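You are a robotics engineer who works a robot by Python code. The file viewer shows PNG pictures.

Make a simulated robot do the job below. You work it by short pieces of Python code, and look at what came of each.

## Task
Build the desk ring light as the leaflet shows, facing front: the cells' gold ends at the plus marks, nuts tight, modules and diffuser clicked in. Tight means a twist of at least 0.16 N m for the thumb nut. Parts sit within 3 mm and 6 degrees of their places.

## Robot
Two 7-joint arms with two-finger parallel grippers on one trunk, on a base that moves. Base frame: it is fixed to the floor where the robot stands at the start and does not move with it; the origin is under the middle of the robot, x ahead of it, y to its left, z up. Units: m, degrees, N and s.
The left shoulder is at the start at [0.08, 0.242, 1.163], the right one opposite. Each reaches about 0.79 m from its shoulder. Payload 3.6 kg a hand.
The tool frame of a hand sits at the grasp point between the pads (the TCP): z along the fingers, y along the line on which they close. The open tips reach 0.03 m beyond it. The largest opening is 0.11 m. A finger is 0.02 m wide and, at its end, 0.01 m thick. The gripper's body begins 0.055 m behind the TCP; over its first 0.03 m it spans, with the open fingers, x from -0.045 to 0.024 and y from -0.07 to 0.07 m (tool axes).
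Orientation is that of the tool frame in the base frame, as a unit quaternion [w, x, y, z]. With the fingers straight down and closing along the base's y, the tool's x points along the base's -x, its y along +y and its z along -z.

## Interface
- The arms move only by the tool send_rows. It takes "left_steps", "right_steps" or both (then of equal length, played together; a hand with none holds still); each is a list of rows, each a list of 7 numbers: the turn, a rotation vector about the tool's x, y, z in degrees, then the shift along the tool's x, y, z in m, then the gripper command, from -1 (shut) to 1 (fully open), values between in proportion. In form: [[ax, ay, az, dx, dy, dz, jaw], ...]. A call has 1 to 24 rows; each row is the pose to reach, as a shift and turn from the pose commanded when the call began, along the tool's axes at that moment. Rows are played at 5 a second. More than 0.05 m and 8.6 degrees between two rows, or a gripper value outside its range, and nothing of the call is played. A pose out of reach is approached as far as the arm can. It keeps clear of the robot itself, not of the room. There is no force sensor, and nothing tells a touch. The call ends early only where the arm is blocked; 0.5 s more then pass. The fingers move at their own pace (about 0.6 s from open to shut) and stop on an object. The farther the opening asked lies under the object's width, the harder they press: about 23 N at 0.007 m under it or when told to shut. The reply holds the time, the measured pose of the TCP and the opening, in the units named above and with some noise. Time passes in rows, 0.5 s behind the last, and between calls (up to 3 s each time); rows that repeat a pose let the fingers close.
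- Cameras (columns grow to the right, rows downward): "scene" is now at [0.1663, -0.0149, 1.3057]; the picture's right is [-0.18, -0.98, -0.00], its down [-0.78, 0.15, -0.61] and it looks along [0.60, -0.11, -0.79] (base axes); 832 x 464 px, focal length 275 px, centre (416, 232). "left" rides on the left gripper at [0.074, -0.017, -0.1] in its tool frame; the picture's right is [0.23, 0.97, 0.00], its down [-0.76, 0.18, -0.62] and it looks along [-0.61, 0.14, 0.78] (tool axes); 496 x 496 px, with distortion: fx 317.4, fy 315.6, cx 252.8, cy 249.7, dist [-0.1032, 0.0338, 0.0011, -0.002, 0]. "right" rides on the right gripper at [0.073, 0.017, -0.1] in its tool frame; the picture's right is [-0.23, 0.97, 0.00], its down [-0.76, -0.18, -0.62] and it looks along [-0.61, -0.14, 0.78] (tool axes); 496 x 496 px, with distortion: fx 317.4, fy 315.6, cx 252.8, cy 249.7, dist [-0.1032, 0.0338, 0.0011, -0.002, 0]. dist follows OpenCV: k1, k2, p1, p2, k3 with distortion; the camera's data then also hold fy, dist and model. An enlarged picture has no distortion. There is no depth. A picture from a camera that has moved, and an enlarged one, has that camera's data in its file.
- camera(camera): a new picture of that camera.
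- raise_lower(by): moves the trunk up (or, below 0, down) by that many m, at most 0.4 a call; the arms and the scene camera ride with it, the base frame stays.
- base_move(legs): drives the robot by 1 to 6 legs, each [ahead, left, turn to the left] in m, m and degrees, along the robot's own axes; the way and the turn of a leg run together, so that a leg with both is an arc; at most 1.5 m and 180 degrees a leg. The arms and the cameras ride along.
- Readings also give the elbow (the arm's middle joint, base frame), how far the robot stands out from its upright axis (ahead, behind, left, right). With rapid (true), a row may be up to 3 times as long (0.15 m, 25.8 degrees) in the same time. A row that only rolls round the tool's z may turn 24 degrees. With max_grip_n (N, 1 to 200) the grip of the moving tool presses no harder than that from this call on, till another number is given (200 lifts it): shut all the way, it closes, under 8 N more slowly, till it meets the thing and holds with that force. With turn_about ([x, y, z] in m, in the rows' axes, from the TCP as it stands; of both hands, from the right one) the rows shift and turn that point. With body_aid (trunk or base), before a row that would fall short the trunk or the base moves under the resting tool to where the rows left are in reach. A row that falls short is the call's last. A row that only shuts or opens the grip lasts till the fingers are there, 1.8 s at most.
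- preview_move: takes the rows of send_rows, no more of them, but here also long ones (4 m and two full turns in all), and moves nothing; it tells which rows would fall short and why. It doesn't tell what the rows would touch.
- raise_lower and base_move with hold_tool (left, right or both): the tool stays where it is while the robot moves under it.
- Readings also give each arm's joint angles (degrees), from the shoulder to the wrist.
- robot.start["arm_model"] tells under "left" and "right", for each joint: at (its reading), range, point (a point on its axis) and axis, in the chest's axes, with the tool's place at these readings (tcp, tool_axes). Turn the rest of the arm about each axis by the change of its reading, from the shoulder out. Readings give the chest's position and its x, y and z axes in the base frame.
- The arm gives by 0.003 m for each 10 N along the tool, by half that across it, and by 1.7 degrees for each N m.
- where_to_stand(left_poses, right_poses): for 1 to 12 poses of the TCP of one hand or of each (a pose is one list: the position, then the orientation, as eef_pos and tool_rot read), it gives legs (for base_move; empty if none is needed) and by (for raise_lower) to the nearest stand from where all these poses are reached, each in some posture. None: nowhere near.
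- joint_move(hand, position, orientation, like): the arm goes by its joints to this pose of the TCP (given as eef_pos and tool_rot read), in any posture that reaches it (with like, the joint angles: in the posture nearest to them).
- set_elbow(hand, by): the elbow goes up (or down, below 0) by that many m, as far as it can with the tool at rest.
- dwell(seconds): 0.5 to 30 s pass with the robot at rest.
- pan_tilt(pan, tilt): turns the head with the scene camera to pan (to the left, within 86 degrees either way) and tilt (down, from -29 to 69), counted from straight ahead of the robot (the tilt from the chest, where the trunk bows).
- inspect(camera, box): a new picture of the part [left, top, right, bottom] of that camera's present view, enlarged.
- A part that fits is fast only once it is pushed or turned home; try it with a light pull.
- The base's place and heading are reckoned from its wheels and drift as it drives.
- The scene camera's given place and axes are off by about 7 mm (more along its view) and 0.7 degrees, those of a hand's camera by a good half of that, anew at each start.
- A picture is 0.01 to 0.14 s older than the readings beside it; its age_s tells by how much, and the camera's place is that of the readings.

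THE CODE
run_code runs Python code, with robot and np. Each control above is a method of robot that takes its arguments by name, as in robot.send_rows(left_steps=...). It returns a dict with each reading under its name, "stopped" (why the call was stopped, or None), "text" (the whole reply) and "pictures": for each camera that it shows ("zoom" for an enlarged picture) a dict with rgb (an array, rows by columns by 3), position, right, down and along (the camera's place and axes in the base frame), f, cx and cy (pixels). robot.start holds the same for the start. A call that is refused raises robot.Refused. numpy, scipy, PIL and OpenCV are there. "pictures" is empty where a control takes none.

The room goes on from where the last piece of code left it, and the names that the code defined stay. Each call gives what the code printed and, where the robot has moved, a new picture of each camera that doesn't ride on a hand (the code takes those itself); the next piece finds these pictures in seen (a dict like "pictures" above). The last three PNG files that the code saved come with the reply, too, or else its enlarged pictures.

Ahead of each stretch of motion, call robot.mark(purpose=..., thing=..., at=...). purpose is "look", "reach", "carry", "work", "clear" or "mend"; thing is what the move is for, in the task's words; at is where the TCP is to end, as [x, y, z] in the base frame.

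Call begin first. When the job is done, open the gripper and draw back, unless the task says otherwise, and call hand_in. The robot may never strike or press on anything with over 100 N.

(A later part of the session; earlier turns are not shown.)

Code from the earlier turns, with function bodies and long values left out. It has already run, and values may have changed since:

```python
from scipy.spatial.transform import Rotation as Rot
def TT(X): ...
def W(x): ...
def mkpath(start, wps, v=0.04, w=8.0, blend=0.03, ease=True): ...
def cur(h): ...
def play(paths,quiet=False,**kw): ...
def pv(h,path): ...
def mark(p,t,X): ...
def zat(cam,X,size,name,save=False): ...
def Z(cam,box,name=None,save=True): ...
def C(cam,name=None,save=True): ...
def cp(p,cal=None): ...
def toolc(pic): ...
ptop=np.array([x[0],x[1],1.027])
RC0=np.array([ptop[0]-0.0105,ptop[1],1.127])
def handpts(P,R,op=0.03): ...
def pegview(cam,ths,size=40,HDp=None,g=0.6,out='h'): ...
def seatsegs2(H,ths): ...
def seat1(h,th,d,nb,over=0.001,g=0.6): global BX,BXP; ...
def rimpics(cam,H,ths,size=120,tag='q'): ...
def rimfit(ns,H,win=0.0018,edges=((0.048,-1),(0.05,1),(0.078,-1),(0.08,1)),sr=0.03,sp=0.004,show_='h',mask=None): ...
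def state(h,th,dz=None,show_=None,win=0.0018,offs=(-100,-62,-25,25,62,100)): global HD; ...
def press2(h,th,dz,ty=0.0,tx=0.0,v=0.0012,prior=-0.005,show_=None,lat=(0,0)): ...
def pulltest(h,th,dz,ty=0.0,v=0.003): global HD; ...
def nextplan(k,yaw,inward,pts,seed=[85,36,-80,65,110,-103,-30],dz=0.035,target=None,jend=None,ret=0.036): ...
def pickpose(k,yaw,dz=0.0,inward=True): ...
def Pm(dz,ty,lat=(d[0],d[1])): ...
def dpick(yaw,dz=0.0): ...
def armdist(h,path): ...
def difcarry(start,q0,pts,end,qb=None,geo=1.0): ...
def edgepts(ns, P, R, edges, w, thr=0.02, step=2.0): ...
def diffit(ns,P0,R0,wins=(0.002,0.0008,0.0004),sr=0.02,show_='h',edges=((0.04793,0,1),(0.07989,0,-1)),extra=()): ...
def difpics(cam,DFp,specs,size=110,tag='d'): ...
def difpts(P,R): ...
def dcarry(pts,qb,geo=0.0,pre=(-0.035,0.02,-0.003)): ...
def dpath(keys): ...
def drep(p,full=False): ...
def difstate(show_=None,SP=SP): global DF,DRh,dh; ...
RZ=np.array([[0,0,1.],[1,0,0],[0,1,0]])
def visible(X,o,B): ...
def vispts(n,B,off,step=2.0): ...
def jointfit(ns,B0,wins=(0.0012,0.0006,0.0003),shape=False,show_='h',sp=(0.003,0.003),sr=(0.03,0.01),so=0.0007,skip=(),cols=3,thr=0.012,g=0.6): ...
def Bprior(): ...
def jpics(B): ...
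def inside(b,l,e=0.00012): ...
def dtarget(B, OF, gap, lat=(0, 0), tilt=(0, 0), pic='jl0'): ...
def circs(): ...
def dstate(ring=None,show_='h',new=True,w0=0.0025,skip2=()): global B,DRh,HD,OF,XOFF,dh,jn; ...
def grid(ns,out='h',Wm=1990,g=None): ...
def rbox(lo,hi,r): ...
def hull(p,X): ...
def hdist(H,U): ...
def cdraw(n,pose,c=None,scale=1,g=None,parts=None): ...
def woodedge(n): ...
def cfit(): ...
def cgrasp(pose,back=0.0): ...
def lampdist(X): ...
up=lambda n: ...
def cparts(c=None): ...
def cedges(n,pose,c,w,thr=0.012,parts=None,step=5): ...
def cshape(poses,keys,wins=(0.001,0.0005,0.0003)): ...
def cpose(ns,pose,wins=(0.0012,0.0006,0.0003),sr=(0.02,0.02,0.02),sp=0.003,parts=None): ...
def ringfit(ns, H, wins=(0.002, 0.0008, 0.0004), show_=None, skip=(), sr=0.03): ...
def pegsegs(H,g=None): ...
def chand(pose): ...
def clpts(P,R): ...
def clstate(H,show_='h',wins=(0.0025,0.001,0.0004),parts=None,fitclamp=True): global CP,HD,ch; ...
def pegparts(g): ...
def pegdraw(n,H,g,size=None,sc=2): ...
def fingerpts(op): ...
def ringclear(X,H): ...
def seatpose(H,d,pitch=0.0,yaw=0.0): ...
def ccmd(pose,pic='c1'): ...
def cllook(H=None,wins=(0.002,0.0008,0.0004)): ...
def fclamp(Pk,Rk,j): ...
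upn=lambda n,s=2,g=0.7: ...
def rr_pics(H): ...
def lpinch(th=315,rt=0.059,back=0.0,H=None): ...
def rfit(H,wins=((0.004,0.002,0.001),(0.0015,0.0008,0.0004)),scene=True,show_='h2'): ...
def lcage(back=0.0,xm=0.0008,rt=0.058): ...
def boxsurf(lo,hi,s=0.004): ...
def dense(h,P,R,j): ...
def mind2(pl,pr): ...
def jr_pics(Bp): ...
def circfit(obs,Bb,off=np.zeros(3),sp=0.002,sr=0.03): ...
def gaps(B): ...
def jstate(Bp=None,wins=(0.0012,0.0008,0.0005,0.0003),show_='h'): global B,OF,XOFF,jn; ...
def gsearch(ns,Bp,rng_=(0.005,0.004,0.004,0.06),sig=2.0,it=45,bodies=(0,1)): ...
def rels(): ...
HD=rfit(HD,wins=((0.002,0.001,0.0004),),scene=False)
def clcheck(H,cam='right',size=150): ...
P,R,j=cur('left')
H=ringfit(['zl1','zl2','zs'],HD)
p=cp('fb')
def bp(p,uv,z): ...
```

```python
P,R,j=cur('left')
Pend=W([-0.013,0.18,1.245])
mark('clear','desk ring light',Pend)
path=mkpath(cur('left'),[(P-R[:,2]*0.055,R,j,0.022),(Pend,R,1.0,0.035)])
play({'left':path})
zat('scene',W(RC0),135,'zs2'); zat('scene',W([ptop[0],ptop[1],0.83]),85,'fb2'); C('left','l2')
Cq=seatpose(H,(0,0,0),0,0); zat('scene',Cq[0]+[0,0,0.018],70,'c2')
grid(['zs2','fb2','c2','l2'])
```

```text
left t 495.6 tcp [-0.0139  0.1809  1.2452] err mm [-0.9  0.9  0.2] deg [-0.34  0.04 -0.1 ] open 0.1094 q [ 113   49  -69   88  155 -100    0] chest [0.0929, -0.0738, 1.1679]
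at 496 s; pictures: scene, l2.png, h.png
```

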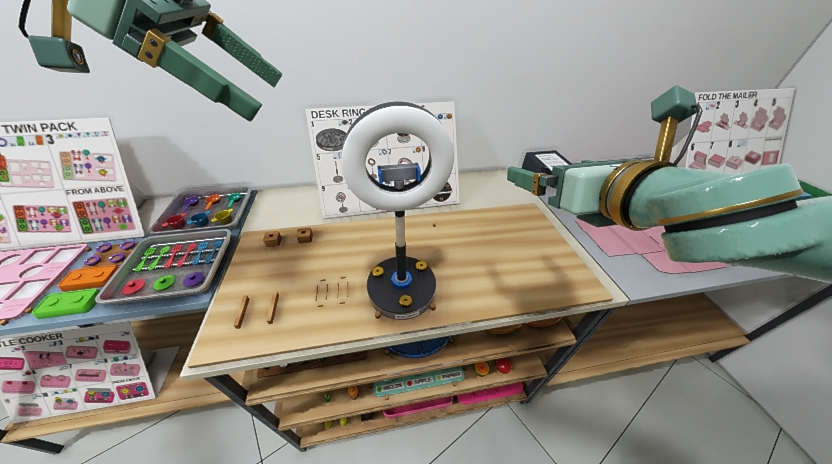

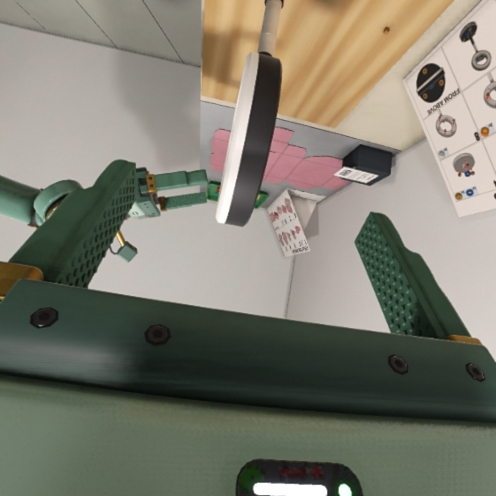

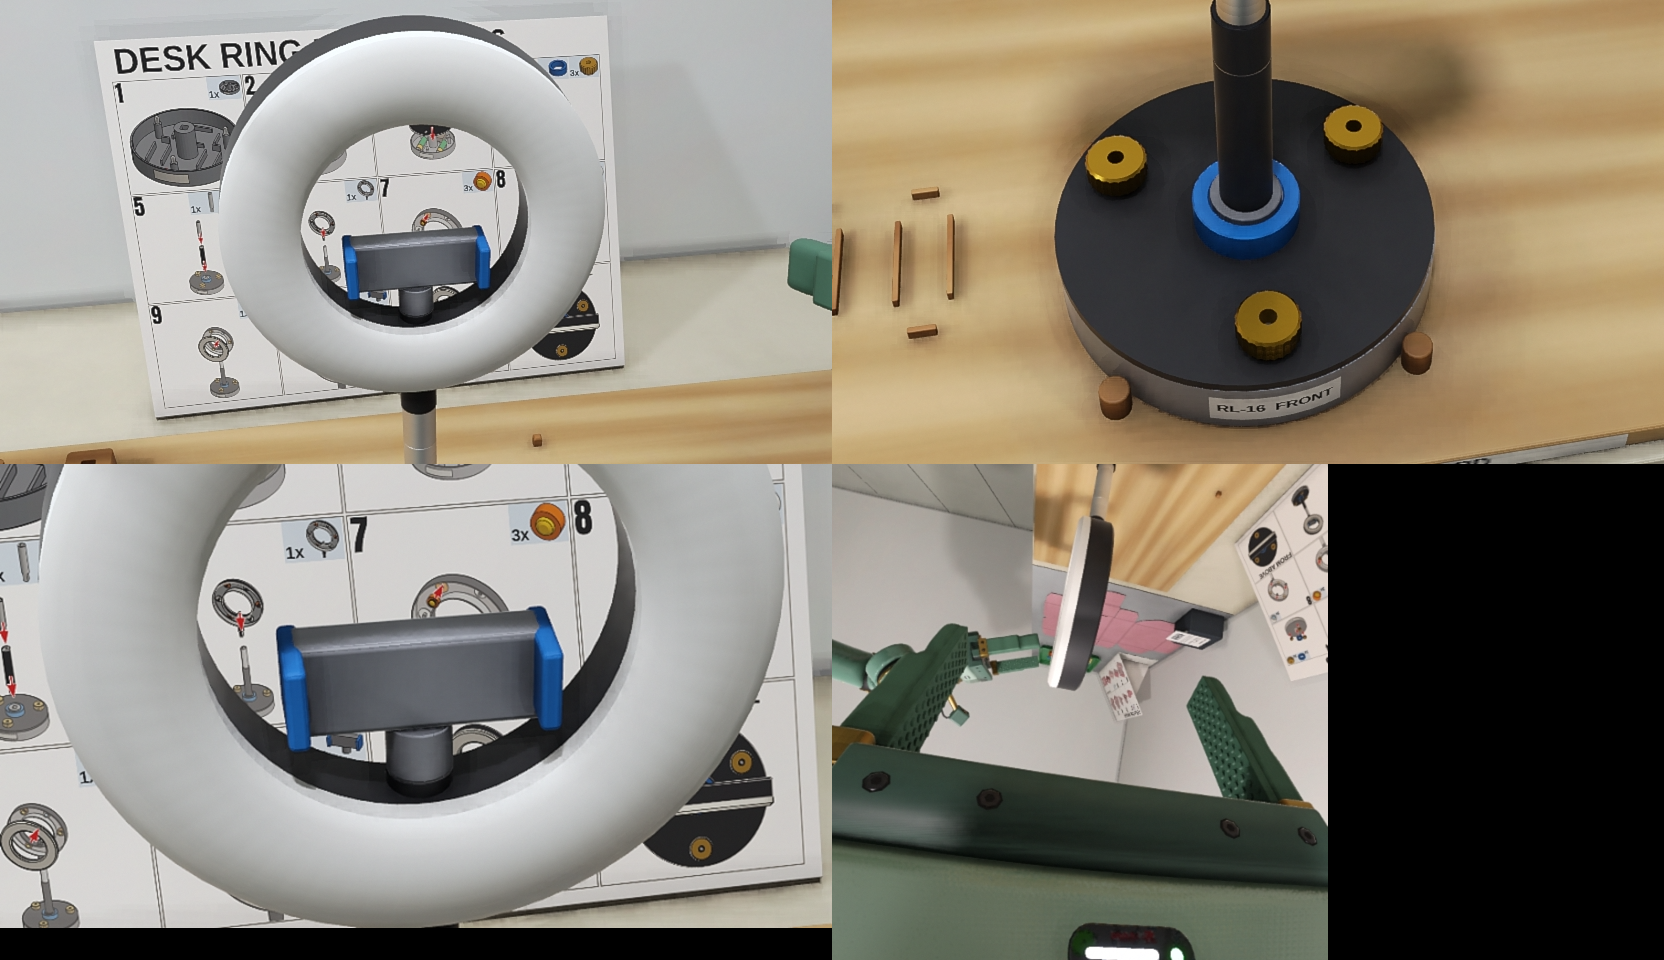

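```python
Z('left',[150,35,350,235],'zl3'); zat('scene',W(RC0),135,'zs3')
H2=ringfit(['zl3','zs3'],H)
out=jointfit(['zl3','zs3'],[(H2[0],H2[1]@RZ),(H2[0],H2[1]@RZ)])
Cq=seatpose(H2,(0,0,0),0,0); zat('scene',Cq[0]+[0,0,0.018],70,'c3')
_tc=toolc
try:
    toolc=lambda n:(np.zeros(3),np.eye(3))
    CP=cpose(['c3'],Cq,wins=(0.0015,0.0008,0.0004),sr=(0.01,0.01,0.04),sp=0.001,parts=['jl','jr','sock'])
    print('socket - seat',((CP[0]-Cq[0])@H2[1]*1000).round(2),'rel rot',np.degrees(Rot.from_matrix(H2[1].T@CP[1]).as_rotvec()).round(2))
except Exception as e: print('cl',repr(e))
toolc=_tc
```

```text
ringfit n 839 med 0.43 ring [-1.67  0.55  1.07] [ 0.01  0.09 -0.19]
n 1139 med 0.32 offs {'left': [0.3, -0.2, -0.0], 'scene': [-0.3, 0.2, 0.0]} 
ring [-1.7   0.36  1.2 ] axis(y,z) [-0.06  0.01] | diffuser-ring (left,up,back) mm [-0.01  0.03 -0.03] rel tilt [0.03 0.05]
clamp n {'jl': 34, 'jr': 33, 'sock': 30} med 0.43 table [-0.0087  0.0135  1.0837] [ 0.06  0.76 -0.2 ] TCP in clamp [ -579.83   116.05 -1091.66] [-138.94  -18.74  -98.66]
socket - seat [ 0.26 -0.28 -0.24] rel rot [ 0.05  0.68 -0.01]
at 496 s; pictures: zl3.png, h.png
```

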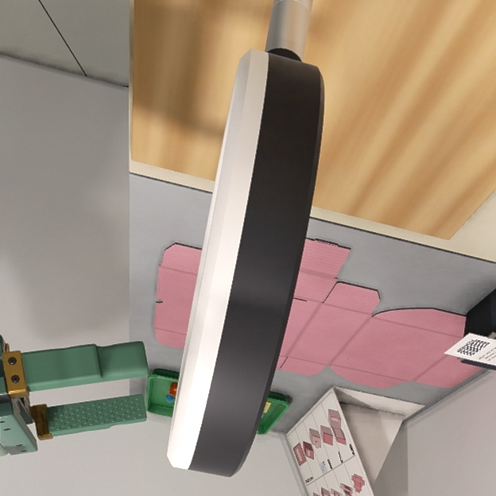

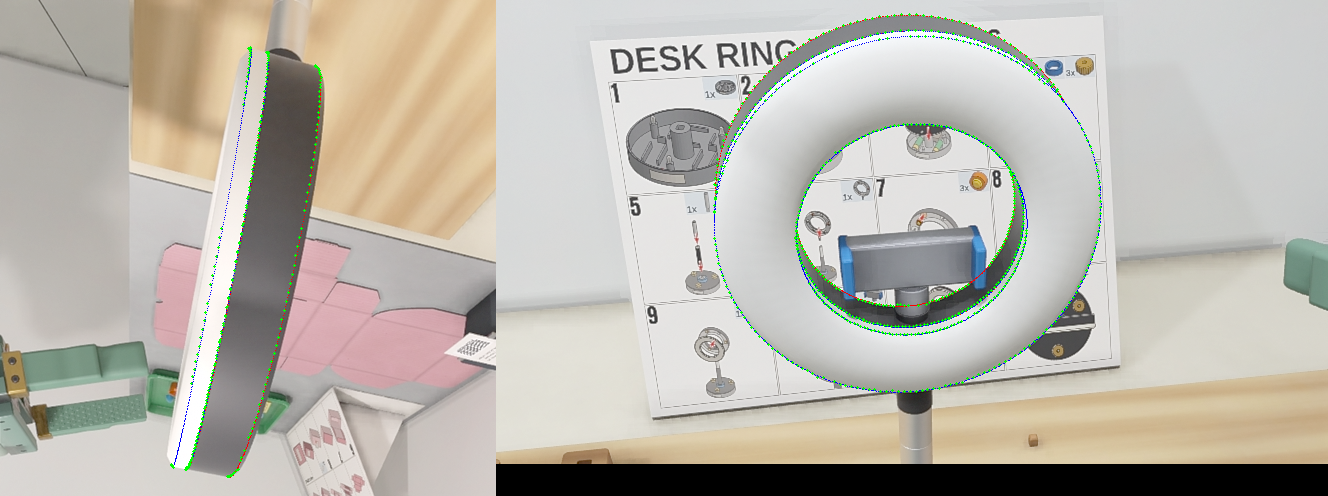

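Request:
hand_in()

```text
Handed in.
```

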